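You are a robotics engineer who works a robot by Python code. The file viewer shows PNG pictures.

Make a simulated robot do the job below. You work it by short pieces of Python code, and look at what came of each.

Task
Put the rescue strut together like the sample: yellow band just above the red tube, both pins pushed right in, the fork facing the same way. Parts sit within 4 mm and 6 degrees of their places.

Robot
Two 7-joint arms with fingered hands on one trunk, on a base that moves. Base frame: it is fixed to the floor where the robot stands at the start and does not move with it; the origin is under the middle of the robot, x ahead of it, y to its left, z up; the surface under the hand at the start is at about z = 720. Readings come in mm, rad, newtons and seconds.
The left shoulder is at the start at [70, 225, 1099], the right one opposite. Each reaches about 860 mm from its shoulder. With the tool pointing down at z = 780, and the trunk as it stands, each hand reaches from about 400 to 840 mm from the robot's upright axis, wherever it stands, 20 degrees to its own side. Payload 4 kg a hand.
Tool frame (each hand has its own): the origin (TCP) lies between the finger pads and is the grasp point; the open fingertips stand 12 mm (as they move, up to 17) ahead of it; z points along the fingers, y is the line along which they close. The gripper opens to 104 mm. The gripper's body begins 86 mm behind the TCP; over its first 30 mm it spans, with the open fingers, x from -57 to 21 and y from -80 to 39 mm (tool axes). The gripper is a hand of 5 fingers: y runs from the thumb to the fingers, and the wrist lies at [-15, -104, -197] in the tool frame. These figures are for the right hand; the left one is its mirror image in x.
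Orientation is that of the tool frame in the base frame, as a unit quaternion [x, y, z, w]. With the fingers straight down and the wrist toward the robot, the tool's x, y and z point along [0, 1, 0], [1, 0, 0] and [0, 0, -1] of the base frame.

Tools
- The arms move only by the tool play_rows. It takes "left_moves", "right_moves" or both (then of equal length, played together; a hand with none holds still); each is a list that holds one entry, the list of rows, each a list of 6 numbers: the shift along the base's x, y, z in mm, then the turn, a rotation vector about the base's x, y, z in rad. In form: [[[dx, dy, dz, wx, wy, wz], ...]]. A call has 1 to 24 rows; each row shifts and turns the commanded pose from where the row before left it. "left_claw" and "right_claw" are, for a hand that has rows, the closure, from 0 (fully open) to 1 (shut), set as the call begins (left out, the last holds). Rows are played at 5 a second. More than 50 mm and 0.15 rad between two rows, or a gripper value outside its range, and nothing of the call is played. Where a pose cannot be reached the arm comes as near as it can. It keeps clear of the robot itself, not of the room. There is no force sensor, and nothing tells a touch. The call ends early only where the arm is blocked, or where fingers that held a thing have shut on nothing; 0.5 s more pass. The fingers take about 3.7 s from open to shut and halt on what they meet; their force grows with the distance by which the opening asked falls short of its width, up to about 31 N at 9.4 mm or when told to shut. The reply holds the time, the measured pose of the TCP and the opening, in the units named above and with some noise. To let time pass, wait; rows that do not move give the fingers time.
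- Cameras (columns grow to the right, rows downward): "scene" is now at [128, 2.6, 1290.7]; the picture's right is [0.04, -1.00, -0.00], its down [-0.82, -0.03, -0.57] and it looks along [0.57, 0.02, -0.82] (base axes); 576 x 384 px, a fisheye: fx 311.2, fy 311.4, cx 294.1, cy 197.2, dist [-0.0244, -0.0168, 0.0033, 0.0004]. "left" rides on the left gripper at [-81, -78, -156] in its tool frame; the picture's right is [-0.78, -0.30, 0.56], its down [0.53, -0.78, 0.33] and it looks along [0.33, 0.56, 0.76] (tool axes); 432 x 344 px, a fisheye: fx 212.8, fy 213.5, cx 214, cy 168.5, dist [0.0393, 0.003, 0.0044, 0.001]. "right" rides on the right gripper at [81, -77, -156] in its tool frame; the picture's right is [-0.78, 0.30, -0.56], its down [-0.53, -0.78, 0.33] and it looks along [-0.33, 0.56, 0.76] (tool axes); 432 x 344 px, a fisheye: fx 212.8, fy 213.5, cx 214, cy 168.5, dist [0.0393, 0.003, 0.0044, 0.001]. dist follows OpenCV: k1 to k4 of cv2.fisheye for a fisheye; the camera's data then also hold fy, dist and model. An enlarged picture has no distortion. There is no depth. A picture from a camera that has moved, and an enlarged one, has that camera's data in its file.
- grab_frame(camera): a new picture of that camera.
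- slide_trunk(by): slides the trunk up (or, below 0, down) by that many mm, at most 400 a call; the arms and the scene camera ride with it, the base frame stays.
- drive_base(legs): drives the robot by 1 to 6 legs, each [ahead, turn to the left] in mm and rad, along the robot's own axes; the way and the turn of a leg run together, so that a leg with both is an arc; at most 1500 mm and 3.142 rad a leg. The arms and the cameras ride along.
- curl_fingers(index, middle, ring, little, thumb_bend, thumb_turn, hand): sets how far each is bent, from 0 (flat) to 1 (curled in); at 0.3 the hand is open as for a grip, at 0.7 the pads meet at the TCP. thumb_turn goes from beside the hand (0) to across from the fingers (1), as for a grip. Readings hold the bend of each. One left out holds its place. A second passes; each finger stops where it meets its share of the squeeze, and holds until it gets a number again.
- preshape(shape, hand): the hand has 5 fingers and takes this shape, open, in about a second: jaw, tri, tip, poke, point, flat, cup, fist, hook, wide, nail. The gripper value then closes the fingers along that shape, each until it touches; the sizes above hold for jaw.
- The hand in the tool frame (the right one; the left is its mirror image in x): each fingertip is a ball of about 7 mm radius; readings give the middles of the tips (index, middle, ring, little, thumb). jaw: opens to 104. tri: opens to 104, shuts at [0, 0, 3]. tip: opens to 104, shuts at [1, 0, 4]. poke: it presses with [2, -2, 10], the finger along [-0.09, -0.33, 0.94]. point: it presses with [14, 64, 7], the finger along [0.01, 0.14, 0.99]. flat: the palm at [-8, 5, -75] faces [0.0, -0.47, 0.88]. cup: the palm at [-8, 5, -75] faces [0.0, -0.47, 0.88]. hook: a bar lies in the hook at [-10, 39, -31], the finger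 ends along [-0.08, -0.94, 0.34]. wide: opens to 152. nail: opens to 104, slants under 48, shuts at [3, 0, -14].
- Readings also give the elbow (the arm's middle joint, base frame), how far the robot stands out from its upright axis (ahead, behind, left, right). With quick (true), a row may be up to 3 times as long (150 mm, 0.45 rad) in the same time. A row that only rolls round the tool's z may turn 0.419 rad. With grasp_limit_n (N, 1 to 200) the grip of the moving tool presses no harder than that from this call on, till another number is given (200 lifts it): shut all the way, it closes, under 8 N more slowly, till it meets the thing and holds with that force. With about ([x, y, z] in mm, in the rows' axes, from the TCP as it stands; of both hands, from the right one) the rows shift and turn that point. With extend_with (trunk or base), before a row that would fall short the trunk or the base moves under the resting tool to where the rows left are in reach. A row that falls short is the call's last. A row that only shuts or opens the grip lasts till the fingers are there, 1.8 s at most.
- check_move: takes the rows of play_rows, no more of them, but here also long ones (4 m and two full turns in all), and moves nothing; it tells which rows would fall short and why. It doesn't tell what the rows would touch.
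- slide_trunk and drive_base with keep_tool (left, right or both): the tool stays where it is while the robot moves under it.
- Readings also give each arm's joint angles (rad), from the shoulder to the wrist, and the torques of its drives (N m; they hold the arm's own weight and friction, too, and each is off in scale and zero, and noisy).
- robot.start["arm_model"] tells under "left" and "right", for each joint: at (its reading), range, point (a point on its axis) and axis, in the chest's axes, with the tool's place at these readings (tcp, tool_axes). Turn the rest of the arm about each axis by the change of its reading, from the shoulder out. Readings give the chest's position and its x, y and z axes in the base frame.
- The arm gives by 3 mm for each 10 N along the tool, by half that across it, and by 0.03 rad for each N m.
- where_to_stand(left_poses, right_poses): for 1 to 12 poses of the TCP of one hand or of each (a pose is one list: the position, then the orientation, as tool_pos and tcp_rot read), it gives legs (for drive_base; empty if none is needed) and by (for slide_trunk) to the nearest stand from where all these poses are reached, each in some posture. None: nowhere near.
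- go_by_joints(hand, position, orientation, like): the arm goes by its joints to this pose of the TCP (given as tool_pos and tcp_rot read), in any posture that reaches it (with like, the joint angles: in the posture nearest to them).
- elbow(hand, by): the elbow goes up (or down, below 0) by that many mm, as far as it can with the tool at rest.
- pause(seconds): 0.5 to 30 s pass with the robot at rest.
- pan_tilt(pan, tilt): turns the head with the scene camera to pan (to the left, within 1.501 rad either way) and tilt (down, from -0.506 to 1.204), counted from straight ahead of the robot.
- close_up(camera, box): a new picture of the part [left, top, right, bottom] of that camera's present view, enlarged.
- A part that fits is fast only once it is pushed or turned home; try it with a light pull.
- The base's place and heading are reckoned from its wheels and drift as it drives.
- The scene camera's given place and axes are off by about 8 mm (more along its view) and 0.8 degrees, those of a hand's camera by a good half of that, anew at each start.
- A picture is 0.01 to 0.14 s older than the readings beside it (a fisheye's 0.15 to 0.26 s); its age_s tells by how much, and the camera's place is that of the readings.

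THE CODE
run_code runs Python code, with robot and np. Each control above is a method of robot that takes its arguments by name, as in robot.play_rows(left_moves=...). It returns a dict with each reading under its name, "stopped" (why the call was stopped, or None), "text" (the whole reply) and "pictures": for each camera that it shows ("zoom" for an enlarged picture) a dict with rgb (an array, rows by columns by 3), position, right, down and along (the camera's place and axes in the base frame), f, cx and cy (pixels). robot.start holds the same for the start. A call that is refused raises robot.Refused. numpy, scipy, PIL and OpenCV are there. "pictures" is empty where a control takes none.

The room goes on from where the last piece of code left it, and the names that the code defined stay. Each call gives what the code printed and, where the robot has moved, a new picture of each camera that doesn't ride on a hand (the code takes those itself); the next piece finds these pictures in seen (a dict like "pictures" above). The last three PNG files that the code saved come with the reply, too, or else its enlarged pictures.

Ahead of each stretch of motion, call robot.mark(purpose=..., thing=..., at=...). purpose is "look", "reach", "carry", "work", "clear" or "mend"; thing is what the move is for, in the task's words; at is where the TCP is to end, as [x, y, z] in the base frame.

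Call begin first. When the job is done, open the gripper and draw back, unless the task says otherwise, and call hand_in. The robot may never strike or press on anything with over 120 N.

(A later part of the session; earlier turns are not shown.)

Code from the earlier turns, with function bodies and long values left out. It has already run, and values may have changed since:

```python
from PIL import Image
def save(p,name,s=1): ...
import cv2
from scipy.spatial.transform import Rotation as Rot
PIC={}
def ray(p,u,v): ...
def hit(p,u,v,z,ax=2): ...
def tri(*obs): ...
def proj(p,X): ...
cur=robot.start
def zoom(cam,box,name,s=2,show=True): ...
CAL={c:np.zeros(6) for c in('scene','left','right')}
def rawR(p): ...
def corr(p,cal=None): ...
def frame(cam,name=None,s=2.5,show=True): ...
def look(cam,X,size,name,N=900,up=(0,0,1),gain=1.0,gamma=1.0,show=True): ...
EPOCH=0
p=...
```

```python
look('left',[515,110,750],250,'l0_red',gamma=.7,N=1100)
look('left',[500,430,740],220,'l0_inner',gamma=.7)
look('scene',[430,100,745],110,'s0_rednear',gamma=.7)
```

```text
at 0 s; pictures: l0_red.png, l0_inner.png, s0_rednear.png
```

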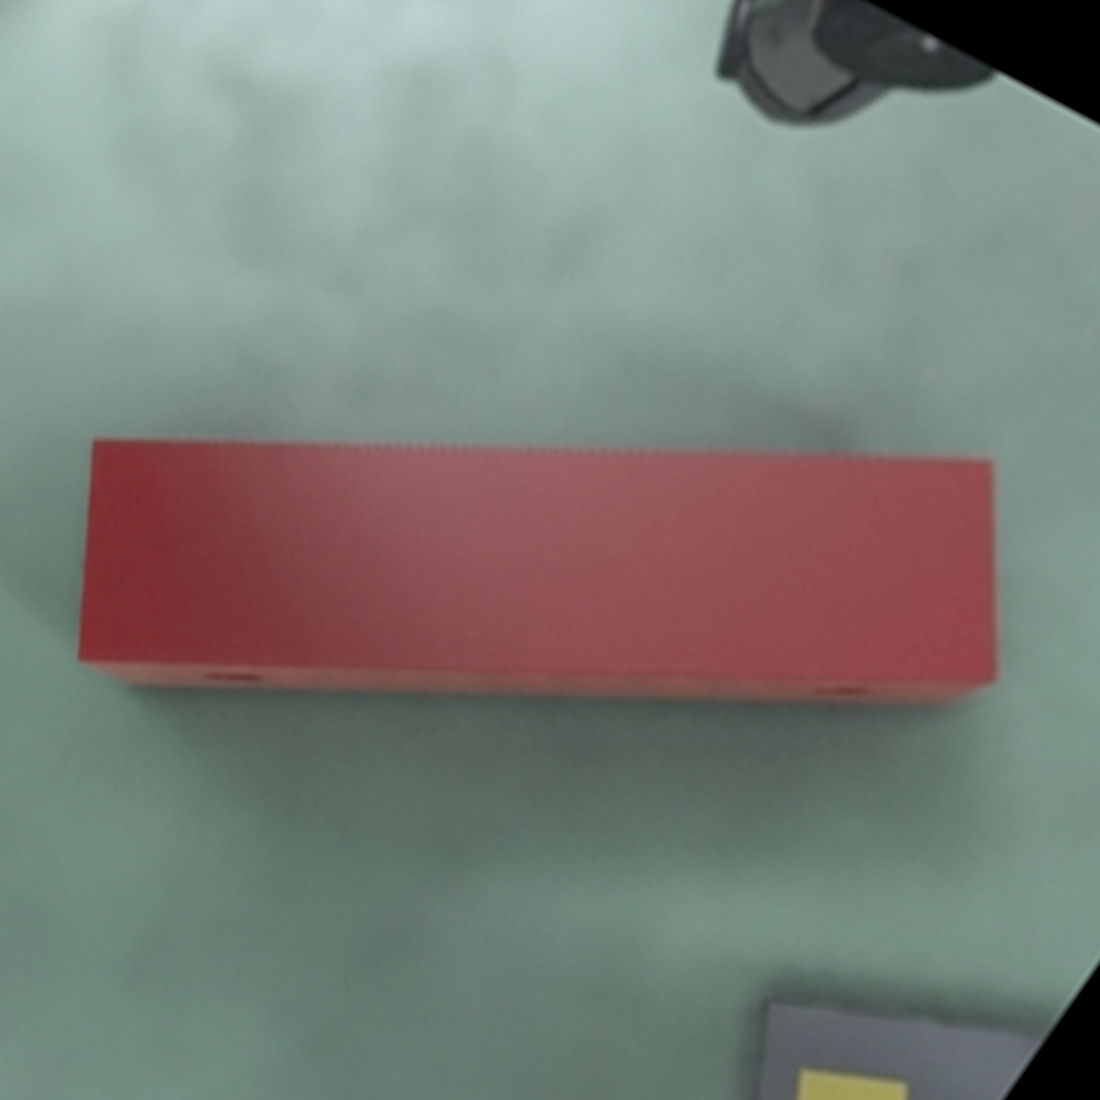

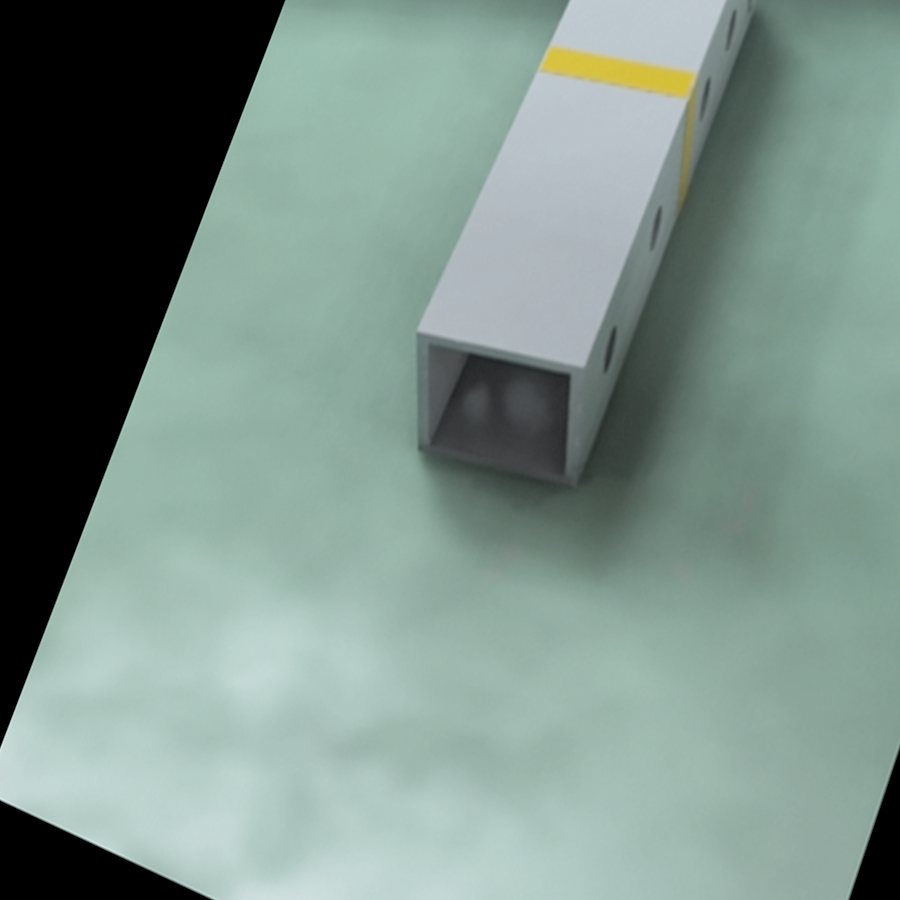

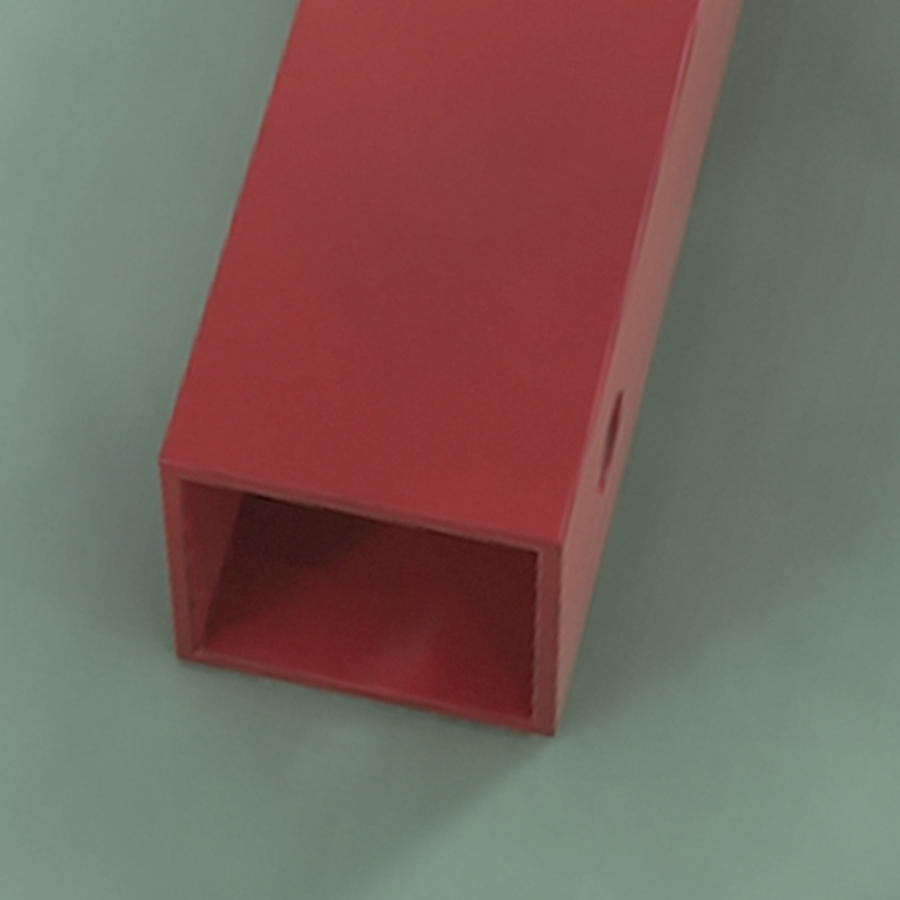

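```python
from scipy.optimize import least_squares
def Rz(a): return Rot.from_rotvec([0,0,a]).as_matrix()
def Rx(a): return Rot.from_rotvec([a,0,0]).as_matrix()
def Ry(a): return Rot.from_rotvec([0,a,0]).as_matrix()
def pose(st,h): return np.array(st[h+'_tool_pos'],float),Rot.from_quat(st[h+'_tcp_rot']).as_matrix()
def tip(st,h,i):
    t,R=pose(st,h); return t+R@np.array(st[h+'_fingertips'][i])
P=dict(tz=720,bx=630,by=-55,byaw=0,so=31,si=26,sh=70,ph=10,lx0=-70,lx1=-47,ly=65,hh=40,
 rx=513,ry=110,ryaw=.08,rw=25,rl=100,rh0=30,rh1=30,
 ix=510,iy=430,iyaw=1.4,iw=20,il=200,ib0=90,ib1=100,ih0=30,ih1=60,ih2=120,ih3=150,
 hx=400,hy=-240,hyaw=0,ha=25,hb=65,hz=60,k0x=400,k0y=-200,k1x=400,k1y=-280,kz=100,
 sbx=680,sby=250,sbz=725)
def loc(P,pre,x,y,z):
    c,s=np.cos(P[pre+'yaw']),np.sin(P[pre+'yaw'])
    return np.array([P[pre+'x']+c*x-s*y,P[pre+'y']+s*x+c*y,P['tz']+z])
OBS=[]
def ob(pic,u,v,expr,sig=0.35):  # sig in mm
    OBS.append((pic,u,v,expr,compile(expr,'e','eval') if isinstance(expr,str) else None,sig))
def env(P):
    e=dict(P); e['np']=np
    for k,pre in dict(B='b',R='r',I='i',H='h').items(): e[k]=(lambda pre:lambda x,y,z:loc(P,pre,x,y,z))(pre)
    return e
def many(pic,L,s=1,sig=.35):
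    for u,v,e in L: ob(pic,(u+.5)/s-.5,(v+.5)/s-.5,e,sig)
many('z_base',[(230,153,'B(si,si,sh)'),(363.5,158.5,'B(si,-si,sh)'),(367,256,'B(-si,-si,sh)'),(228,250,'B(-si,si,sh)'),(215.5,259,'B(-so,so,sh)'),(380,265,'B(-so,-so,sh)'),(218,145,'B(so,so,sh)'),(375,151,'B(so,-so,sh)'),(207,363,'B(-so,so,ph)'),(362,370,'B(-so,-so,ph)'),(290,316,'B(-so,0,hh)'),(118,390.5,'B(lx1,ly,ph)'),(451.5,405.5,'B(lx1,-ly,ph)'),(454.5,453.5,'B(lx0,-ly,ph)'),(114.5,438,'B(lx0,ly,ph)')])
many('l_base2',[(194,387,'B(si,si,sh)'),(451,243,'B(si,-si,sh)'),(656,430,'B(-si,-si,sh)'),(361,576,'B(-si,si,sh)'),(353,606,'B(-so,so,sh)'),(700,435,'B(-so,-so,sh)'),(157,383,'B(so,so,sh)'),(456,216,'B(so,-so,sh)'),(347,692,'B(-so,so,ph)'),(650,552,'B(-so,-so,ph)'),(507,579,'B(-so,0,hh)'),(236,827,'B(lx1,ly,ph)')],2)
many('l_base3',[(48,491,'B(lx1,ly,ph)'),(570,251,'B(lx1,-ly,ph)'),(656,325,'B(lx0,-ly,ph)'),(104,566,'B(lx0,ly,ph)')],2)
many('r_base2',[(494,297,'B(si,si,sh)'),(629,393,'B(si,-si,sh)'),(527,452,'B(-si,-si,sh)'),(378,352,'B(-si,si,sh)'),(352,348,'B(-so,so,sh)'),(530,466,'B(-so,-so,sh)'),(650,396,'B(so,-so,sh)'),(550,565,'B(-so,-so,ph)'),(457,466,'B(-so,0,hh)'),(254,422,'B(lx1,ly,ph)'),(606,642,'B(lx1,-ly,ph)'),(560,676,'B(lx0,-ly,ph)'),(191,451,'B(lx0,ly,ph)')],2)
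many('z_red',[(245,71,'R(rl,rw,2*rw)'),(351,67.5,'R(rl,-rw,2*rw)'),(355.5,151,'R(rl-rh1,-rw,rw)')])
many('s0_rednear',[(160,461,'R(-rl,rw,2*rw)'),(561,541,'R(-rl,-rw,2*rw)'),(554,737,'R(-rl,-rw,0)'),(177,659,'R(-rl,rw,0)'),(611,441,'R(-rl+rh0,-rw,rw)')])
many('l0_red',[(93,438,'R(-rl,rw,2*rw)'),(79,659,'R(-rl,-rw,2*rw)'),(993,459,'R(rl,rw,2*rw)'),(997,682,'R(rl,-rw,2*rw)'),(233,678,'R(-rl+rh0,-rw,rw)'),(842,692,'R(rl-rh1,-rw,rw)')])
many('r0_red',[(627,373,'R(rl,-rw,2*rw)'),(620,646,'R(rl,-rw,0)'),(436,597,'R(rl-rh1,-rw,rw)')])
many('l0_inner',[(417,332,'I(0,iw,2*iw)'),(585,367,'I(0,-iw,2*iw)'),(578,485,'I(0,-iw,0)'),(419,451,'I(0,iw,0)'),(540,71,'I(ib0,iw,2*iw)'),(687,98,'I(ib0,-iw,2*iw)'),(550,47,'I(ib1,iw,2*iw)'),(696,72,'I(ib1,-iw,2*iw)'),(611,349,'I(ih0,-iw,iw)'),(656,227,'I(ih1,-iw,iw)'),(706,99,'I(ih2,-iw,iw)'),(731,29,'I(ih3,-iw,iw)')])
many('z_inner',[(96,259,'I(il,iw,2*iw)'),(164,194,'I(il,-iw,2*iw)'),(279,306,'I(ib0,iw,2*iw)'),(343,240,'I(ib0,-iw,2*iw)'),(260,301,'I(ib1,iw,2*iw)'),(324,236,'I(ib1,-iw,2*iw)'),(201,305,'I(ih3,iw,iw)'),(260,320.5,'I(ih2,iw,iw)')])
many('l_inner',[(105,162,'I(il,-iw,2*iw)'),(99,238,'I(il,iw,2*iw)')],sig=.7)
many('z_pins',[(115,194,'H(ha,hb,hz)'),(129,302,'H(-ha,hb,hz)'),(480,321,'H(-ha,-hb,hz)'),(236,185.5,'np.array([k0x,k0y,tz+kz])'),(449,196.5,'np.array([k1x,k1y,tz+kz])')])
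many('r0_pins',[(201,253,'H(ha,hb,hz)'),(196,479,'H(-ha,hb,hz)'),(854,493,'H(-ha,-hb,hz)'),(858,250,'H(ha,-hb,hz)'),(252,353,'np.array([k0x,k0y,tz+kz])'),(675,357,'np.array([k1x,k1y,tz+kz])')])
many('z_sample',[(467,480,'np.array([sbx,sby,sbz])')],sig=.8); many('l0_lh',[(467,505,'np.array([sbx,sby,sbz])')],sig=.6)
S0=robot.start
for pic,h,L in [('s0_lh','left',[(537,409,0),(459,403,1),(310,292,3),(350,718,4)]),('s0_rh','right',[(188,473,0),(244,451,1),(297,409,2),(690,627,4)]),('l0_lh','left',[(673,367,0),(615,329,1),(565,279,2),(209,702,4)]),('r0_rh','right',[(232,319,0),(292,280,1),(344,231,2),(706,657,4)])]:
    for u,v,i in L: ob(pic,u,v,tip(S0,h,i),0.8)
EP={}
def corr(p,cal=None):
    if isinstance(p,str): p=PIC[p]
    c=(CAL[p['cam']]+EP.get((p['cam'],p.get('epoch',EPOCH)),0)) if cal is None else cal
    R0=p.get('R0'); 
    if R0 is None: R0=rawR(p); p['R0']=R0
    D=R0@Rot.from_rotvec(c[3:]).as_matrix()@R0.T
    q=dict(p); q['position']=np.array(p['position'])+R0@c[:3]
    for k in('right','down','along'): q[k]=D@np.array(p[k])
    return q
PRI={}
def solve(verbose=True,thr=2.2):
    keys=list(P); cams=list(CAL); eps=sorted({(PIC[o[0]]['cam'],PIC[o[0]]['epoch']) for o in OBS})
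    x0=np.r_[[P[k] for k in keys],np.concatenate([CAL[c] for c in cams]),np.concatenate([EP.get(e,np.zeros(6)) for e in eps])]
    n=len(keys)
    pre=[]
    for pic,u,v,e,c,s in OBS:
        p=PIC[pic]; corr(p); o,d=ray(p,u,v); dc=p['R0'].T@d
        a=np.cross(dc,[0,1,0]);a/=np.linalg.norm(a);b=np.cross(dc,a)
        pre.append((o,p['R0'],np.array([a,b]),eps.index((p['cam'],p['epoch']))))
    O=np.array([q[0] for q in pre]);R0=np.array([q[1] for q in pre]);AB=np.array([q[2] for q in pre]);EI=np.array([q[3] for q in pre]);SG=np.array([o[5] for o in OBS])
    CI=[cams.index(e[0]) for e in eps]; cache={}
    def res(x):
        key=x[:n].tobytes()
        if key not in cache:
            E=env(dict(zip(keys,x[:n]))); cache[key]=np.array([eval(o[4],E) if o[4] else o[3] for o in OBS])
        X=cache[key]
        cal=x[n:n+18].reshape(3,6); ep=x[n+18:].reshape(-1,6); tot=cal[CI]+ep
        Rm=Rot.from_rotvec(tot[:,3:]).as_matrix()
        Xc=np.einsum('nji,nj->ni',R0,X-O)-tot[EI,:3]; Xc=np.einsum('nji,nj->ni',Rm[EI],Xc)
        r=np.einsum('nij,nj->ni',AB,Xc)/SG[:,None]
        pr=[cal[0]/[5,5,8,.009,.009,.009],cal[1]/[3,3,4,.006,.006,.006],cal[2]/[3,3,4,.006,.006,.006],(ep/[.3,.3,.3,.001,.001,.001]).ravel(),(x[:n]-x0[:n])/300,[(x[keys.index(k)]-m)/s for k,(m,s) in PRI.items()]]
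        return np.concatenate([r.ravel()]+pr)
    s=least_squares(res,x0,x_scale='jac',loss='soft_l1',f_scale=2)
    x=s.x; P.update(zip(keys,x[:n])); 
    for i,c in enumerate(cams): CAL[c]=x[n+6*i:n+6*i+6]
    for i,e in enumerate(eps): EP[e]=x[n+18+6*i:n+24+6*i]
    sd=np.sqrt(np.diag(np.linalg.pinv(s.jac.T@s.jac,rcond=1e-16)))
    r=s.fun[:2*len(OBS)].reshape(-1,2)
    print('rms',np.sqrt((r**2).mean()))
    if verbose:
        print(', '.join(f'{k}={P[k]:.3f}' if 'yaw' in k else f'{k}={P[k]:.1f}±{sd[i]:.1f}' for i,k in enumerate(keys)))
        for c in cams: print(c,CAL[c][:3],CAL[c][3:]*1000)
    for o,rr in zip(OBS,r):
        if np.linalg.norm(rr)>thr: print(o[:4],rr*o[5])
solve()
```

```text
rms 0.6774235055646096
tz=719.5±1.6, bx=655.4±1.0, by=-61.4±0.3, byaw=-0.019, so=30.3±0.1, si=25.7±0.1, sh=71.7±0.5, ph=12.5±0.4, lx0=-70.4±0.2, lx1=-46.4±0.2, ly=65.1±0.2, hh=41.9±0.6, rx=514.8±0.9, ry=110.8±0.6, ryaw=0.085, rw=24.8±0.1, rl=99.8±0.3, rh0=29.7±0.4, rh1=29.6±0.3, ix=512.2±1.2, iy=457.1±1.7, iyaw=1.331, iw=21.4±0.1, il=218.4±1.2, ib0=111.2±0.7, ib1=122.5±0.7, ih0=30.0±0.6, ih1=80.2±0.7, ih2=139.7±0.9, ih3=174.9±1.0, hx=396.1±0.7, hy=-248.2±0.6, hyaw=-0.020, ha=24.7±0.2, hb=70.2±0.2, hz=58.3±1.2, k0x=397.1±0.7, k0y=-207.6±0.6, k1x=395.5±0.7, k1y=-287.7±0.7, kz=112.4±1.3, sbx=725.5±2.3, sby=252.3±1.8, sbz=727.2±3.1
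scene [  4.83   -2.502 -13.15 ] [11.148 -1.557 -3.574]
left [-5.591 -2.185 -2.407] [-3.634 -5.642  2.731]
right [ 1.223 -0.64   1.007] [-3.404 -5.552 -0.487]
('z_pins', 480.0, 321.0, 'H(-ha,-hb,hz)') [-0.895  0.066]
at 0 s; pictures: none, as the robot has not moved
```

```python
from scipy.interpolate import CubicSpline, PchipInterpolator
from scipy.spatial.transform import Slerp
R_DOWN=np.array([[0,1,0],[1,0,0],[0,0,-1.]])
CMD={h:list(pose(S0,h)) for h in('left','right')}
def rv(R): return Rot.from_matrix(R).as_rotvec()
def RV(v): return Rot.from_rotvec(v).as_matrix()
def dense(start,wps,smooth=0.12,M=400):
    W=[start]+list(wps)
    L=[max(np.linalg.norm(np.array(b[0])-a[0]),np.linalg.norm(rv(b[1]@a[1].T))*300,1e-3) for a,b in zip(W,W[1:])]
    s=np.r_[0,np.cumsum(L)]; T=s[-1]; t=np.linspace(0,T,M)
    pos=np.stack([np.interp(t,s,[w[0][i] for w in W]) for i in range(3)],1)
    q=Slerp(s,Rot.from_matrix([w[1] for w in W]))(np.clip(t,0,T)).as_quat()
    for i in range(1,M):
        if q[i]@q[i-1]<0:q[i]*=-1
    A=np.c_[pos,q]; k=int(smooth*M/2)
    if len(W)>2 and k>0:
        Ap=np.r_[2*A[0]-A[k:0:-1],A,2*A[-1]-A[-2:-k-2:-1]]
        A=np.stack([np.convolve(Ap[:,i],np.ones(2*k+1)/(2*k+1),'valid') for i in range(7)],1)
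    return A,T
def path(start,wps,n=None,step=35,smooth=.12,ease=.2):
    A,T=dense(start,wps,smooth)
    if n is None: n=max(1,int(np.ceil(T/step/(1-ease))))
    tt=np.linspace(0,1,1000); v=np.minimum(1,np.minimum(tt,1-tt)/max(ease,1e-6)+.15); c=np.cumsum(v); c=(c-c[0])/(c[-1]-c[0])
    u=np.interp(np.arange(1,n+1)/n,tt,c)
    B=np.stack([np.interp(u,np.linspace(0,1,len(A)),A[:,i]) for i in range(7)],1)
    return [(b[:3],Rot.from_quat(b[3:]).as_matrix()) for b in B]
def rows(start,ps):
    out=[];a=start
    for b in ps:
        out.append([float(x) for x in np.r_[b[0]-a[0],rv(b[1]@a[1].T)]]);a=b
    return out
def report(r,hs):
    print('t',r['time'],'stopped',r['stopped'],'chest',r['chest position'],'base',r['robot x, y, heading'])
    for h in hs:
        t,R=pose(r,h)
        print(h,t,'err',t-CMD[h][0],rv(R@CMD[h][1].T),'open',r[h+'_opening'],'\n  q',r[h+'_joint angles'],'elbow',r[h+'_elbow'],'\n  tq',r[h+'_joint torques'])
HIST=[S0]
def took(r):
    global cur,EPOCH
    cur=r;EPOCH+=1;HIST.append(r)
def play(left=None,right=None,quiet=False,**kw):
    PS={h:p for h,p in(('left',left),('right',right)) if p is not None}
    n=max(len(p) for p in PS.values())
    for h in PS: PS[h]=list(PS[h])+[PS[h][-1]]*(n-len(PS[h]))
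    assert n<=24,n
    r=robot.play_rows(**{h+'_moves':[rows(CMD[h],p)] for h,p in PS.items()},**kw)
    for h,p in PS.items(): CMD[h]=[np.array(p[-1][0]),np.array(p[-1][1])]
    took(r)
    if not quiet: report(r,PS)
    if r['stopped']: print(r['text'])
    return r
def check(h,ps):
    r=robot.check_move(**{h+'_moves':[rows(CMD[h],ps)]}); print(r['text'])
AM=S0['arm_model']
def fk(h,q,chest=None):
    m=AM[h];R=np.eye(3);t=np.zeros(3);pts=[];axs=[]
    for i in range(7):
        p=R@np.array(m['point'][i])+t; a=R@np.array(m['axis'][i]); pts.append(p);axs.append(a)
        D=RV(a*(q[i]-m['at'][i])); R=D@R; t=D@(t-p)+p
    c=np.array(cur['chest position'] if chest is None else chest)
    return R@np.array(m['tcp'])+t+c,R@np.array(m['tool_axes']).T,np.array(pts)+c,np.array(axs)
def ik(h,t,R,q0,chest=None,w=3):
    lo,hi=np.array(AM[h]['range']).T; q0=np.clip(q0,lo+1e-3,hi-1e-3)
    def f(q):
        a,b,_,_=fk(h,q,chest); return np.r_[a-t,300*rv(b@R.T),w*(q-q0)]
    s=least_squares(f,q0,bounds=(lo,hi)); return s.x,np.linalg.norm(s.fun[:6])
def sim(h,ps,q0=None,every=3,chest=None):
    q=np.array(cur[h+'_joint angles'] if q0 is None else q0)
    for i,(t,R) in enumerate(ps):
        q,e=ik(h,t,R,q,chest)
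        if i%every==0 or i==len(ps)-1 or e>1:
            pts=fk(h,q,chest)[2]; print(i,np.round(q,2),'e%.1f'%e,'elb',pts[3].round(),'wr',pts[5].round())
    return q
E=env(P)
Rg=Rz(P['ryaw']-np.pi/2)@R_DOWN; tg=E['R'](-20,0,23)
print(tg,Rg)
p1=path(CMD['left'],[(tg+[0,0,75],Rg)],step=40)
print(len(p1)); q=sim('left',p1)
R_SIDE=Rz(P['byaw'])@np.array([[0,1,0],[0,0,-1],[-1,0,0.]])
tf=E['B'](0,-2,72+120+12)
p2=path((tg,Rg),[(tg+[0,0,50],Rg),(tf+[-10,15,15],R_SIDE),(tf,R_SIDE)],step=35); print(len(p2)); q=sim('left',p2,q)
check('left',[p1[-1],(tg,Rg),(tg+[0,0,50],Rg),(tf,R_SIDE),(tf-[0,0,72],R_SIDE)])
```

```text
[494.917 109.078 742.463] [[ 0.996  0.084  0.   ]
 [ 0.084 -0.996  0.   ]
 [ 0.     0.    -1.   ]]
14
0 [ 1.02  0.2  -0.44  1.76  0.39 -1.99  0.49] e0.0 elb [358. 282. 945.] wr [ 494.  146. 1189.]
3 [ 0.89  0.26 -0.39  1.85  0.58 -1.88  0.26] e0.0 elb [331. 304. 911.] wr [ 482.  174. 1149.]
6 [ 0.76  0.32 -0.36  1.88  0.8  -1.77 -0.05] e0.0 elb [302. 323. 883.] wr [ 481.  200. 1104.]
9 [ 0.67  0.36 -0.36  1.84  1.01 -1.71 -0.4 ] e0.0 elb [278. 336. 866.] wr [ 489.  214. 1059.]
12 [ 0.62  0.38 -0.39  1.77  1.15 -1.72 -0.72] e0.0 elb [266. 340. 858.] wr [ 500.  215. 1020.]
13 [ 0.62  0.38 -0.4   1.76  1.17 -1.72 -0.76] e0.0 elb [265. 340. 857.] wr [ 501.  214. 1015.]
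25
0 [ 0.51  0.38 -0.43  1.69  1.11 -1.59 -0.88] e0.0 elb [239. 340. 838.] wr [501. 214. 948.]
3 [ 0.58  0.36 -0.39  1.7   1.17 -1.67 -0.77] e0.0 elb [258. 335. 849.] wr [511. 218. 987.]
6 [ 0.62  0.28 -0.3   1.55  1.25 -1.64 -0.62] e0.0 elb [273. 311. 851.] wr [542. 230. 984.]
9 [ 0.64  0.2  -0.21  1.44  1.3  -1.57 -0.45] e0.0 elb [281. 288. 851.] wr [562. 237. 972.]
12 [ 0.64  0.13 -0.13  1.37  1.33 -1.47 -0.27] e0.0 elb [282. 264. 847.] wr [571. 235. 955.]
15 [ 0.61  0.04 -0.06  1.36  1.32 -1.34 -0.07] e0.0 elb [276. 237. 840.] wr [570. 222. 939.]
18 [ 0.57 -0.06 -0.01  1.38  1.26 -1.18  0.16] e0.0 elb [265. 205. 832.] wr [560. 196. 927.]
21 [ 0.53 -0.18  0.01  1.4   1.15 -1.02  0.38] e0.0 elb [253. 168. 829.] wr [549. 159. 921.]
24 [ 0.54 -0.23  0.02  1.34  1.13 -0.94  0.38] e0.0 elb [254. 152. 833.] wr [555. 136. 908.]
every row is in reach
left fingertips at the last pose, as now bent (base frame): [[712.0, -67.0, 858.0], [713.0, -68.0, 841.0], [714.0, -64.0, 824.0], [712.0, -45.0, 809.0], [595.0, -64.0, 852.0]]
at 0 s; pictures: scene
```

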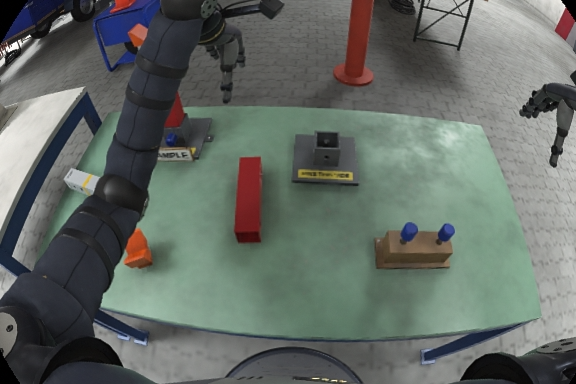

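```python
C=corr
for uv in [(409,355),(306,393)]: print(hit(C('z_fork'),*uv,720))
for z in (780,800,820):
    print(z,[hit(C('z_fork'),*uv,z).round() for uv in [(345,313),(185,370),(325,130),(372,256)]])
print(tri((C('z_sample'),196,93),(C('l_sfork'),226,97)),tri((C('z_sample'),172,122),(C('l_sfork'),202,201)))
look('scene',[370,330,760],150,'s0_fork',gamma=.8)
look('left',[700,335,1080],150,'l0_sfork',gamma=.8)
```

```text
[346.396 311.822 720.   ]
[331.45  342.713 720.   ]
780 [array([336., 304., 780.]), array([316., 347., 780.]), array([401., 334., 780.]), array([356., 302., 780.])]
800 [array([328., 293., 800.]), array([308., 334., 800.]), array([391., 321., 800.]), array([347., 291., 800.])]
820 [array([320., 281., 820.]), array([301., 321., 820.]), array([380., 308., 820.]), array([338., 279., 820.])]
(array([ 868.441,  446.479, 1039.711]), [0.1, 0.1]) (array([ 778.063,  422.217, 1049.496]), [1.8, 1.8])
at 0 s; pictures: s0_fork.png, l0_sfork.png
```

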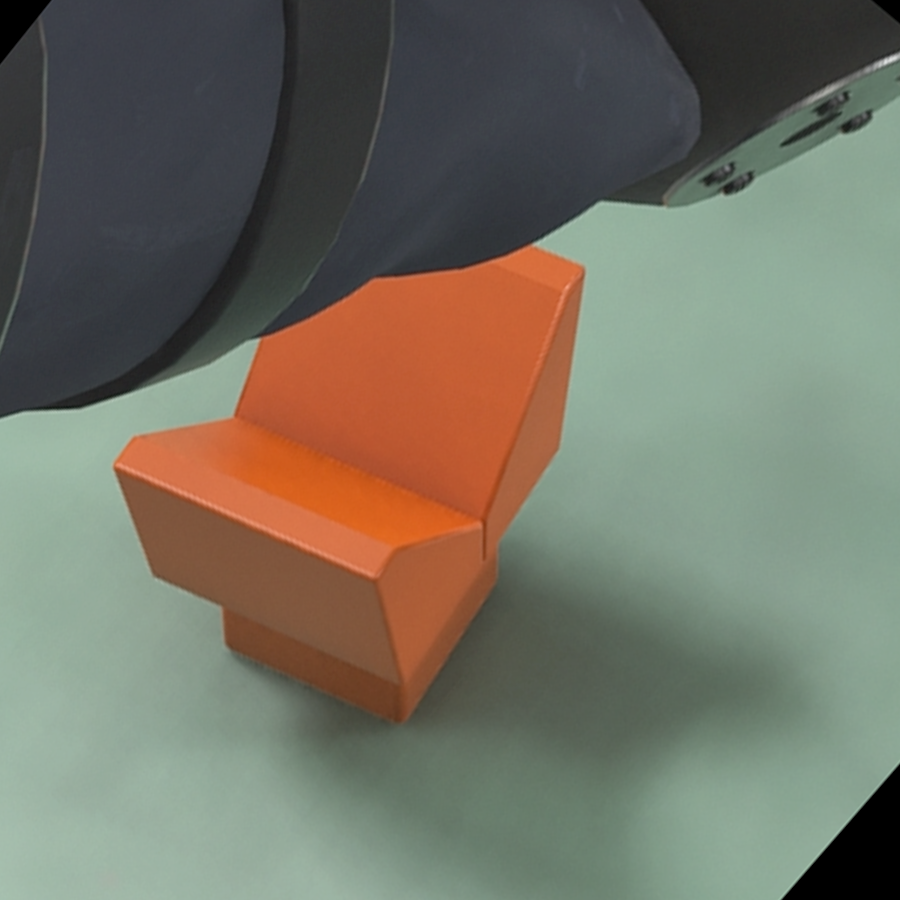

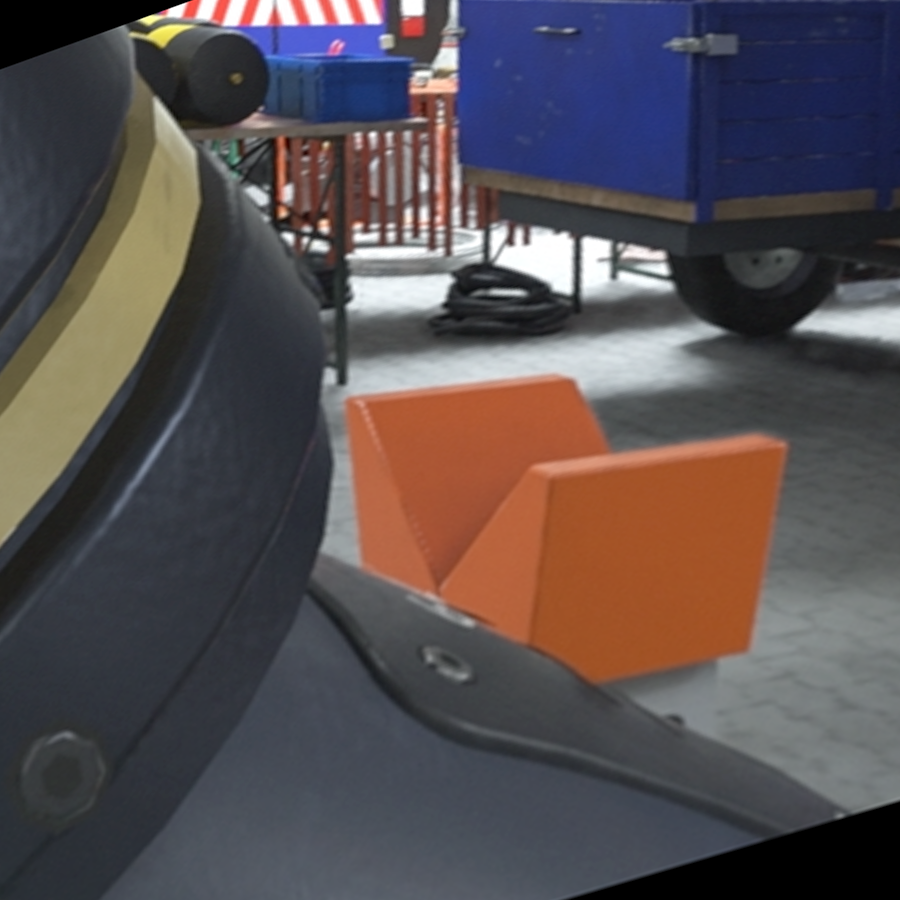

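```python
robot.mark(purpose='reach',thing='red tube',at=[float(x) for x in tg])
r=play(left=p1,left_claw=0.2)
print(r['left_fingertips'])
frame('left','l1')
look('left',E['R'](0,0,40),260,'l1_red',gamma=.75,N=1100)
look('scene',[725,340,900],430,'s1_sample',gamma=.8)
```

```text
t 3.3 stopped None chest [1.1, 0.3, 1098.8] base [0.5, 1.0, 0.002]
left [494.3 108.4 816.2] err [-0.617 -0.678 -1.263] [ 0.002 -0.002  0.006] open 82.2 
  q [0.667, 0.482, -0.522, 1.765, 1.257, -1.606, -0.716] elbow [265.3, 368.5, 877.2] 
  tq [13.95, 1.74, 5.52, 5.21, 0.54, 0.61, -0.08]
[[-5.4, 48.7, 4.6], [11.2, 47.7, 4.5], [26.7, 49.0, -1.0], [43.2, 49.4, -15.4], [0.7, -50.3, 2.6]]
at 3 s; pictures: scene, l1.png, l1_red.png, s1_sample.png
```

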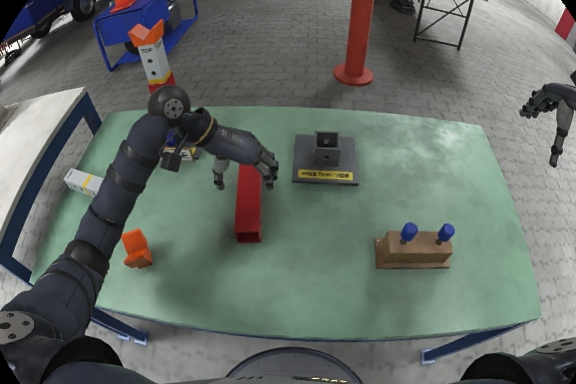

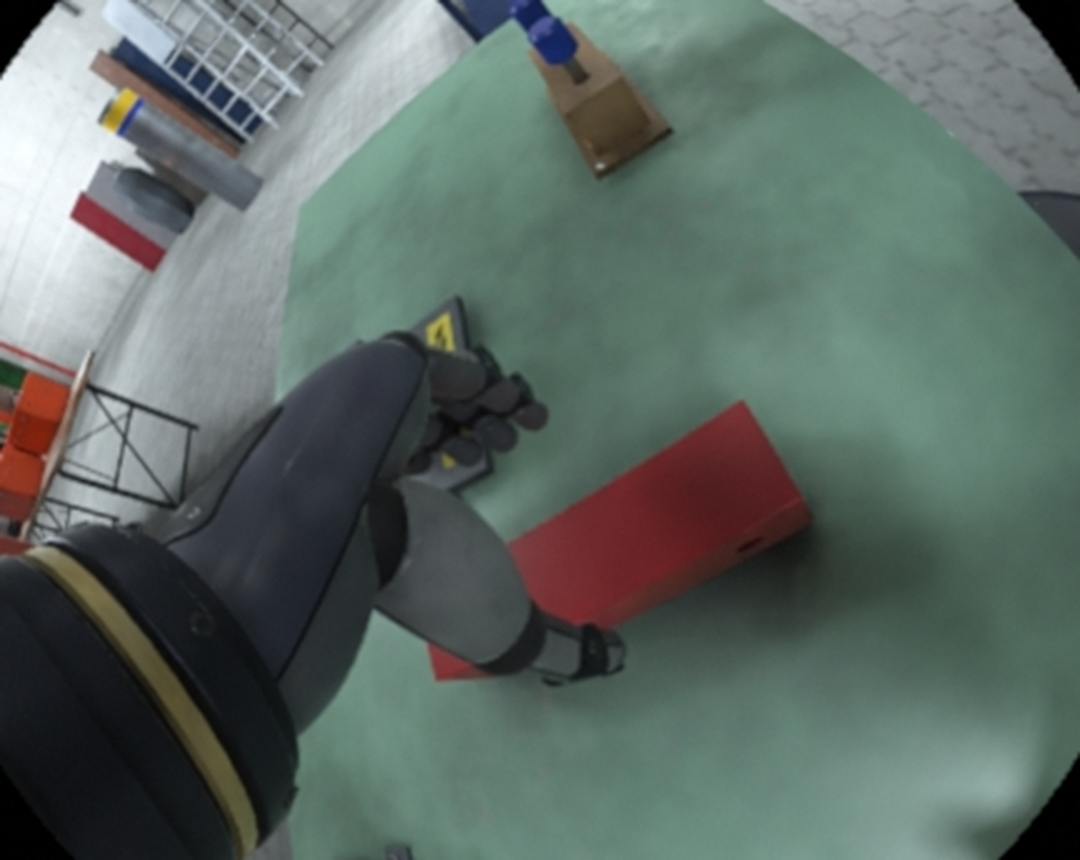

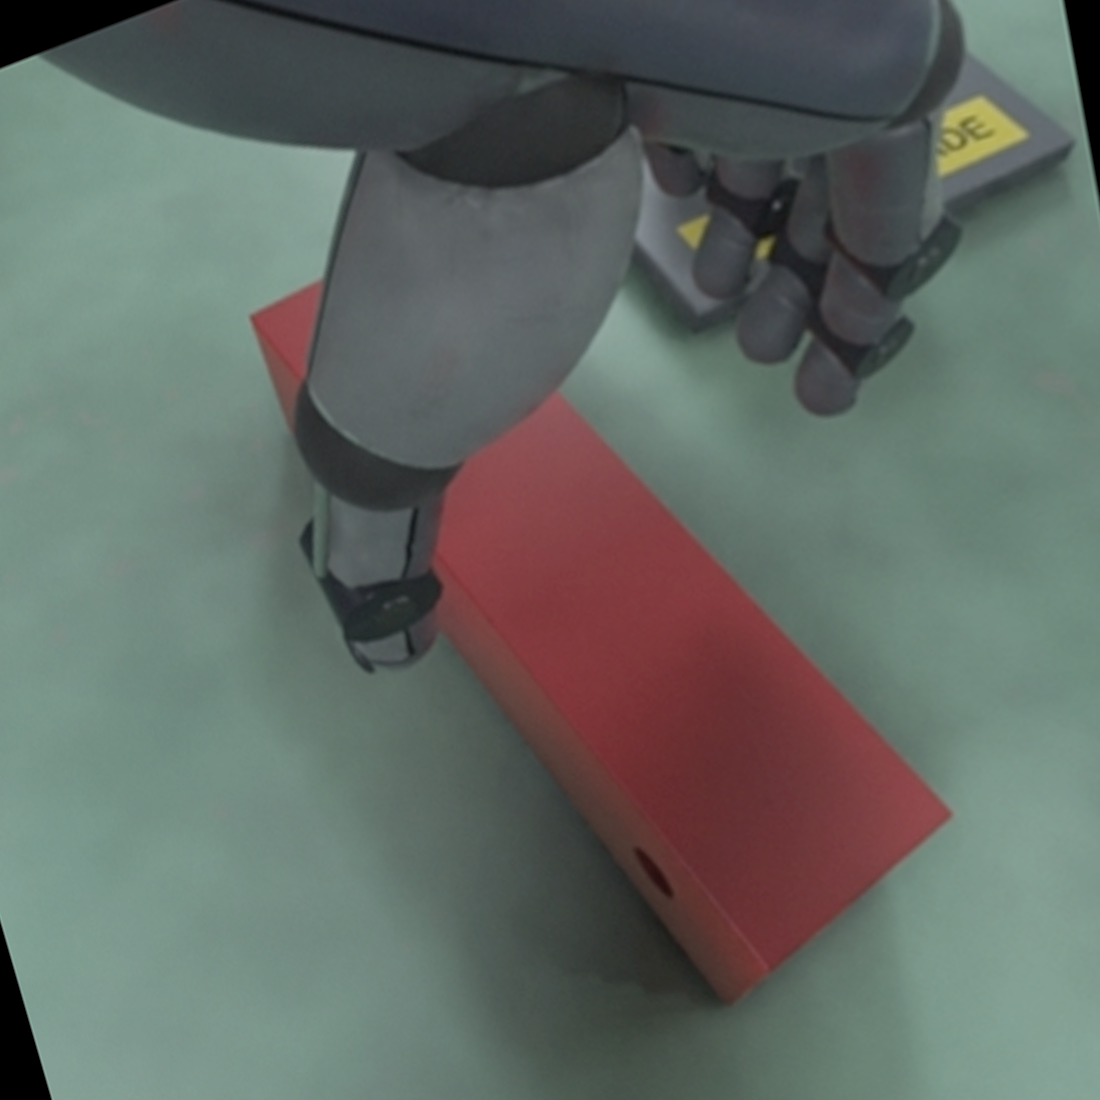

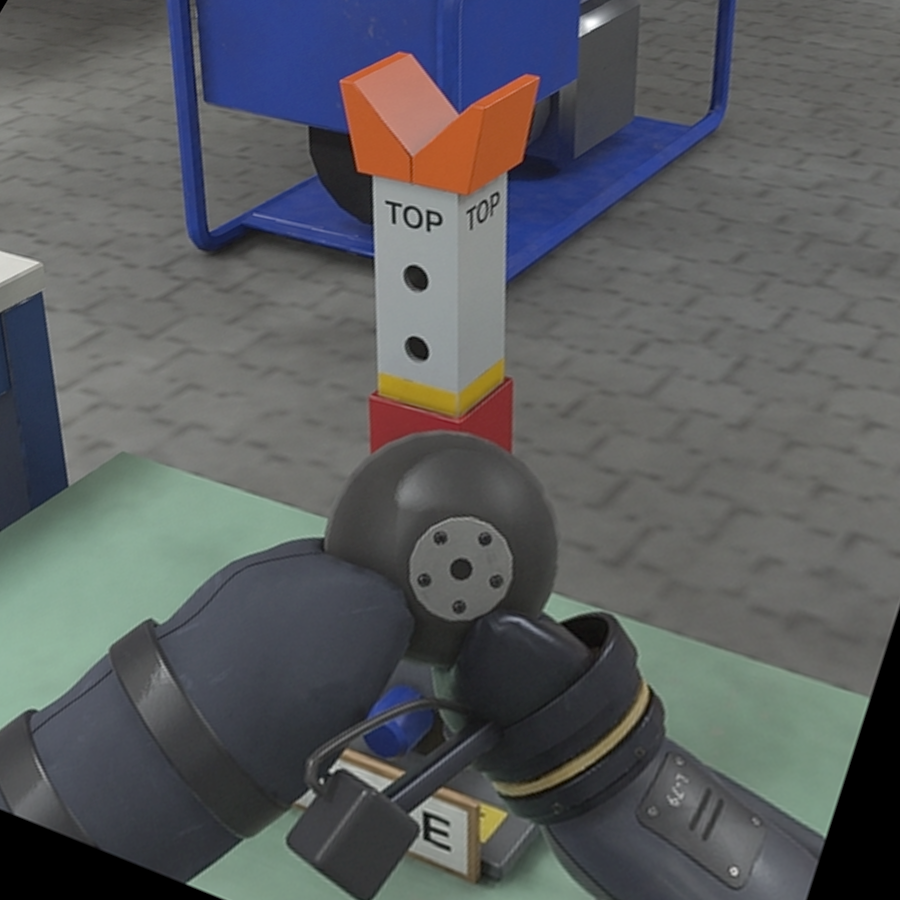

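```python
look('left',E['H'](0,40,60),150,'l1_pins',gamma=.75)
look('scene',cur['left_tool_pos']+np.array([0,0,20]),170,'s1_lh',gamma=.75)
look('scene',[365,330,760],130,'s1_fork',gamma=.8)
```

```text
at 3 s; pictures: l1_pins.png, s1_lh.png, s1_fork.png
```

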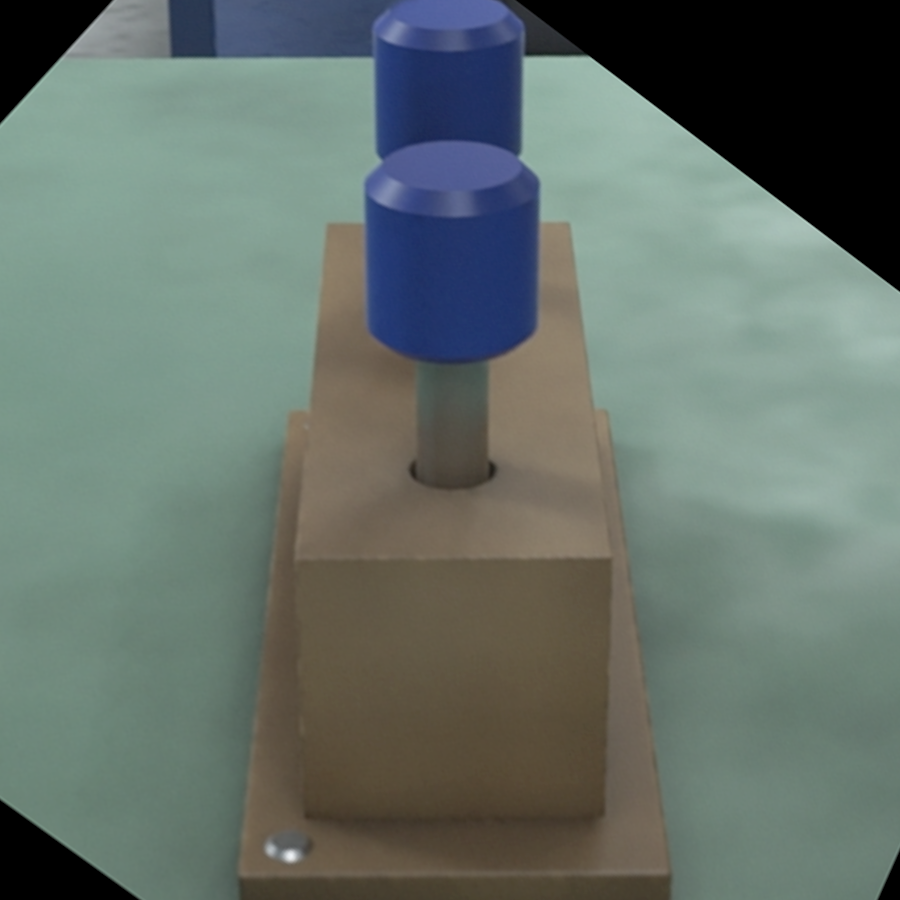

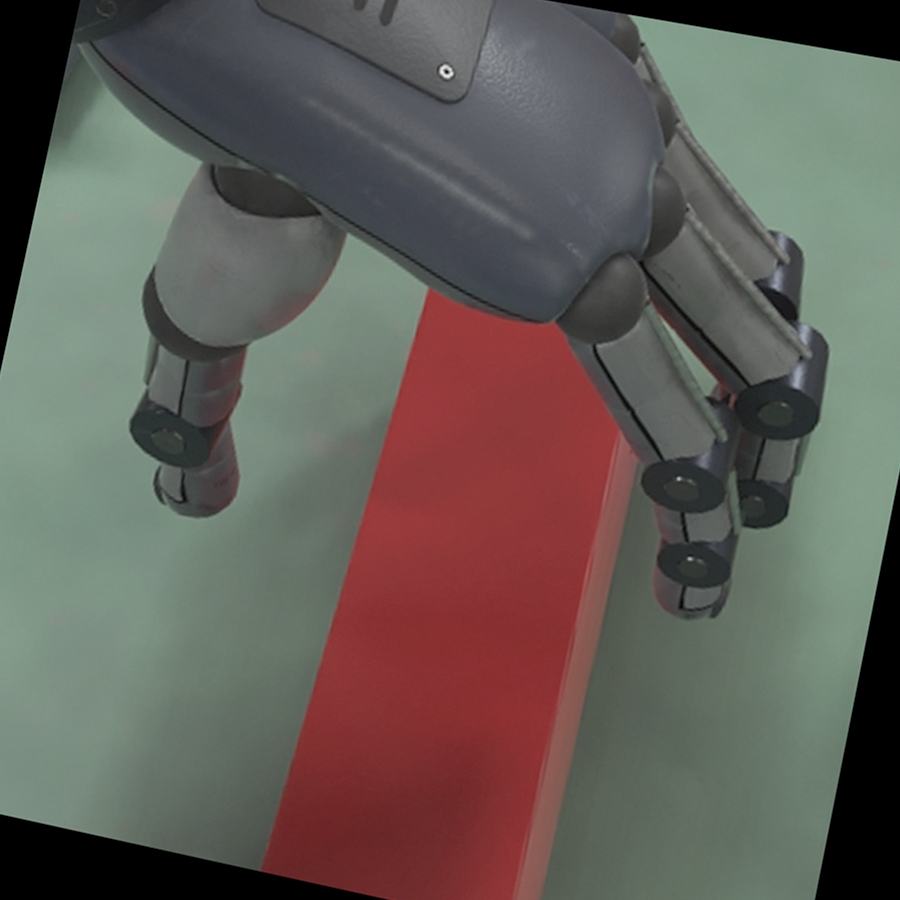

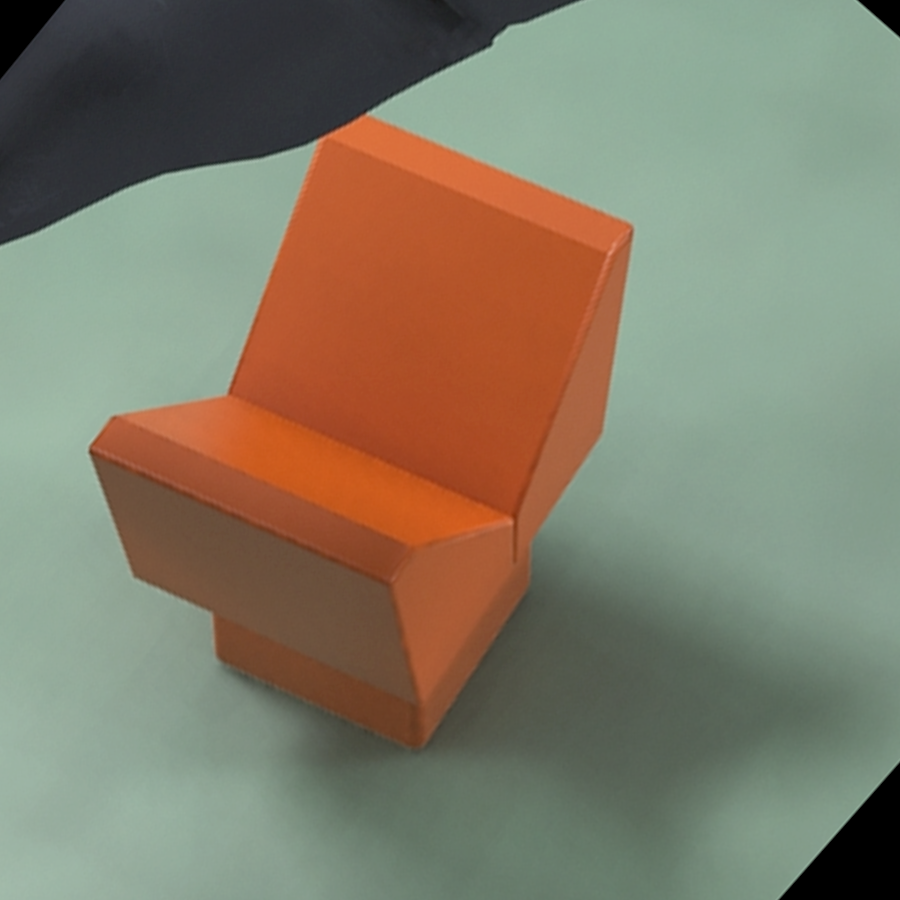

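```python
many('l1_red',[(954,815,'R(-rl,-rw,2*rw)'),(771,970,'R(-rl,rw,2*rw)'),(730,1006,'R(-rl,rw,0)'),(249,316,'R(rl,rw,2*rw)'),(654,872,'R(-rl+rh0,rw,rw)'),(1031,135,'B(lx0,-ly,ph)'),(983,96,'B(lx1,-ly,ph)'),(677,231,'B(lx1,ly,ph)')])
many('l1_pins',[(296,558,'H(ha,hb,hz)'),(612,558,'H(-ha,hb,hz)'),(328,223,'H(ha,-hb,hz)'),(569,223,'H(-ha,-hb,hz)'),(453,165,'np.array([k0x,k0y,tz+kz])')])
for pic,h,L in [('s1_lh','left',[(691,584,0),(197,476,4)]),('l1_red','left',[(826,384,0),(767,333,1),(720,270,2)])]:
    for u,v,i in L: ob(pic,u,v,tip(cur,h,i),0.8)
solve()
E=env(P)
Rg=Rz(P['ryaw']-np.pi/2)@R_DOWN; tg=E['R'](-20,0,23.5); print(tg)
```

```text
rms 0.6814765295311974
tz=720.0±0.7, bx=655.0±0.5, by=-61.5±0.3, byaw=-0.018, so=30.3±0.1, si=25.7±0.1, sh=71.5±0.4, ph=12.4±0.4, lx0=-70.4±0.2, lx1=-46.4±0.2, ly=65.2±0.1, hh=41.8±0.5, rx=514.3±0.4, ry=110.4±0.3, ryaw=0.086, rw=24.8±0.1, rl=99.8±0.2, rh0=29.8±0.3, rh1=29.6±0.3, ix=511.2±0.7, iy=456.8±0.8, iyaw=1.332, iw=21.4±0.1, il=218.5±0.8, ib0=111.2±0.5, ib1=122.5±0.5, ih0=30.0±0.6, ih1=80.2±0.6, ih2=139.7±0.6, ih3=174.9±0.7, hx=396.5±0.5, hy=-248.7±0.5, hyaw=-0.019, ha=24.8±0.1, hb=70.1±0.2, hz=57.2±0.6, k0x=397.2±0.5, k0y=-208.2±0.6, k1x=395.7±0.6, k1y=-288.2±0.6, kz=111.8±0.6, sbx=724.9±1.7, sby=252.3±1.5, sbz=727.7±2.5
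scene [  6.145  -1.754 -13.337] [11.517 -2.805 -4.534]
left [-5.476 -1.994 -3.454] [-3.555 -7.62   1.222]
right [1.558 0.099 1.739] [-0.917 -6.424 -1.101]
[494.378 108.688 743.474]
at 3 s; pictures: none, as the robot has not moved
```

```python
def hold(h,n=1): return [tuple(CMD[h])]*n
r=play(left=path(CMD['left'],[(tg+[0,0.3,0.5],Rg)],n=4))
r=play(left=hold('left'),left_claw=1.0)
print(r['left_fingertips'],r['left_bend'])
look('left',E['R'](0,0,40),260,'l2_red',gamma=.75,N=1100)
look('scene',E['R'](0,0,40),260,'s2_red',gamma=.75,N=1100)
look('scene',[725,340,900],430,'s2_sample',gamma=.8)
```

```text
t 4.5 stopped None chest [1.2, 0.3, 1098.8] base [0.5, 1.0, 0.002]
left [494.2 107.2 742.8] err [-0.178 -1.788 -1.174] [0.002 0.    0.002] open 82.2 
  q [0.562, 0.471, -0.565, 1.672, 1.192, -1.471, -0.841] elbow [240.9, 364.4, 855.5] 
  tq [13.38, 1.28, 4.86, 5.55, 0.51, 0.53, -0.13]
t 6.8 stopped None chest [1.3, 0.2, 1098.8] base [0.5, 1.0, 0.002]
left [494.3 107.  743.2] err [-0.078 -1.988 -0.774] [ 0.002 -0.002  0.004] open 37.7 
  q [0.564, 0.471, -0.565, 1.674, 1.192, -1.471, -0.841] elbow [240.9, 364.4, 855.5] 
  tq [14.03, 1.31, 5.13, 5.55, 0.49, 0.28, -0.03]
[[-6.6, 25.5, 4.4], [10.8, 25.4, 4.1], [28.1, 25.5, 0.7], [44.0, 25.7, -11.8], [-1.1, -32.8, 3.4]] [0.55, 0.55, 0.56, 0.57, 0.55, 1.0]
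at 7 s; pictures: scene, l2_red.png, s2_red.png, s2_sample.png
```

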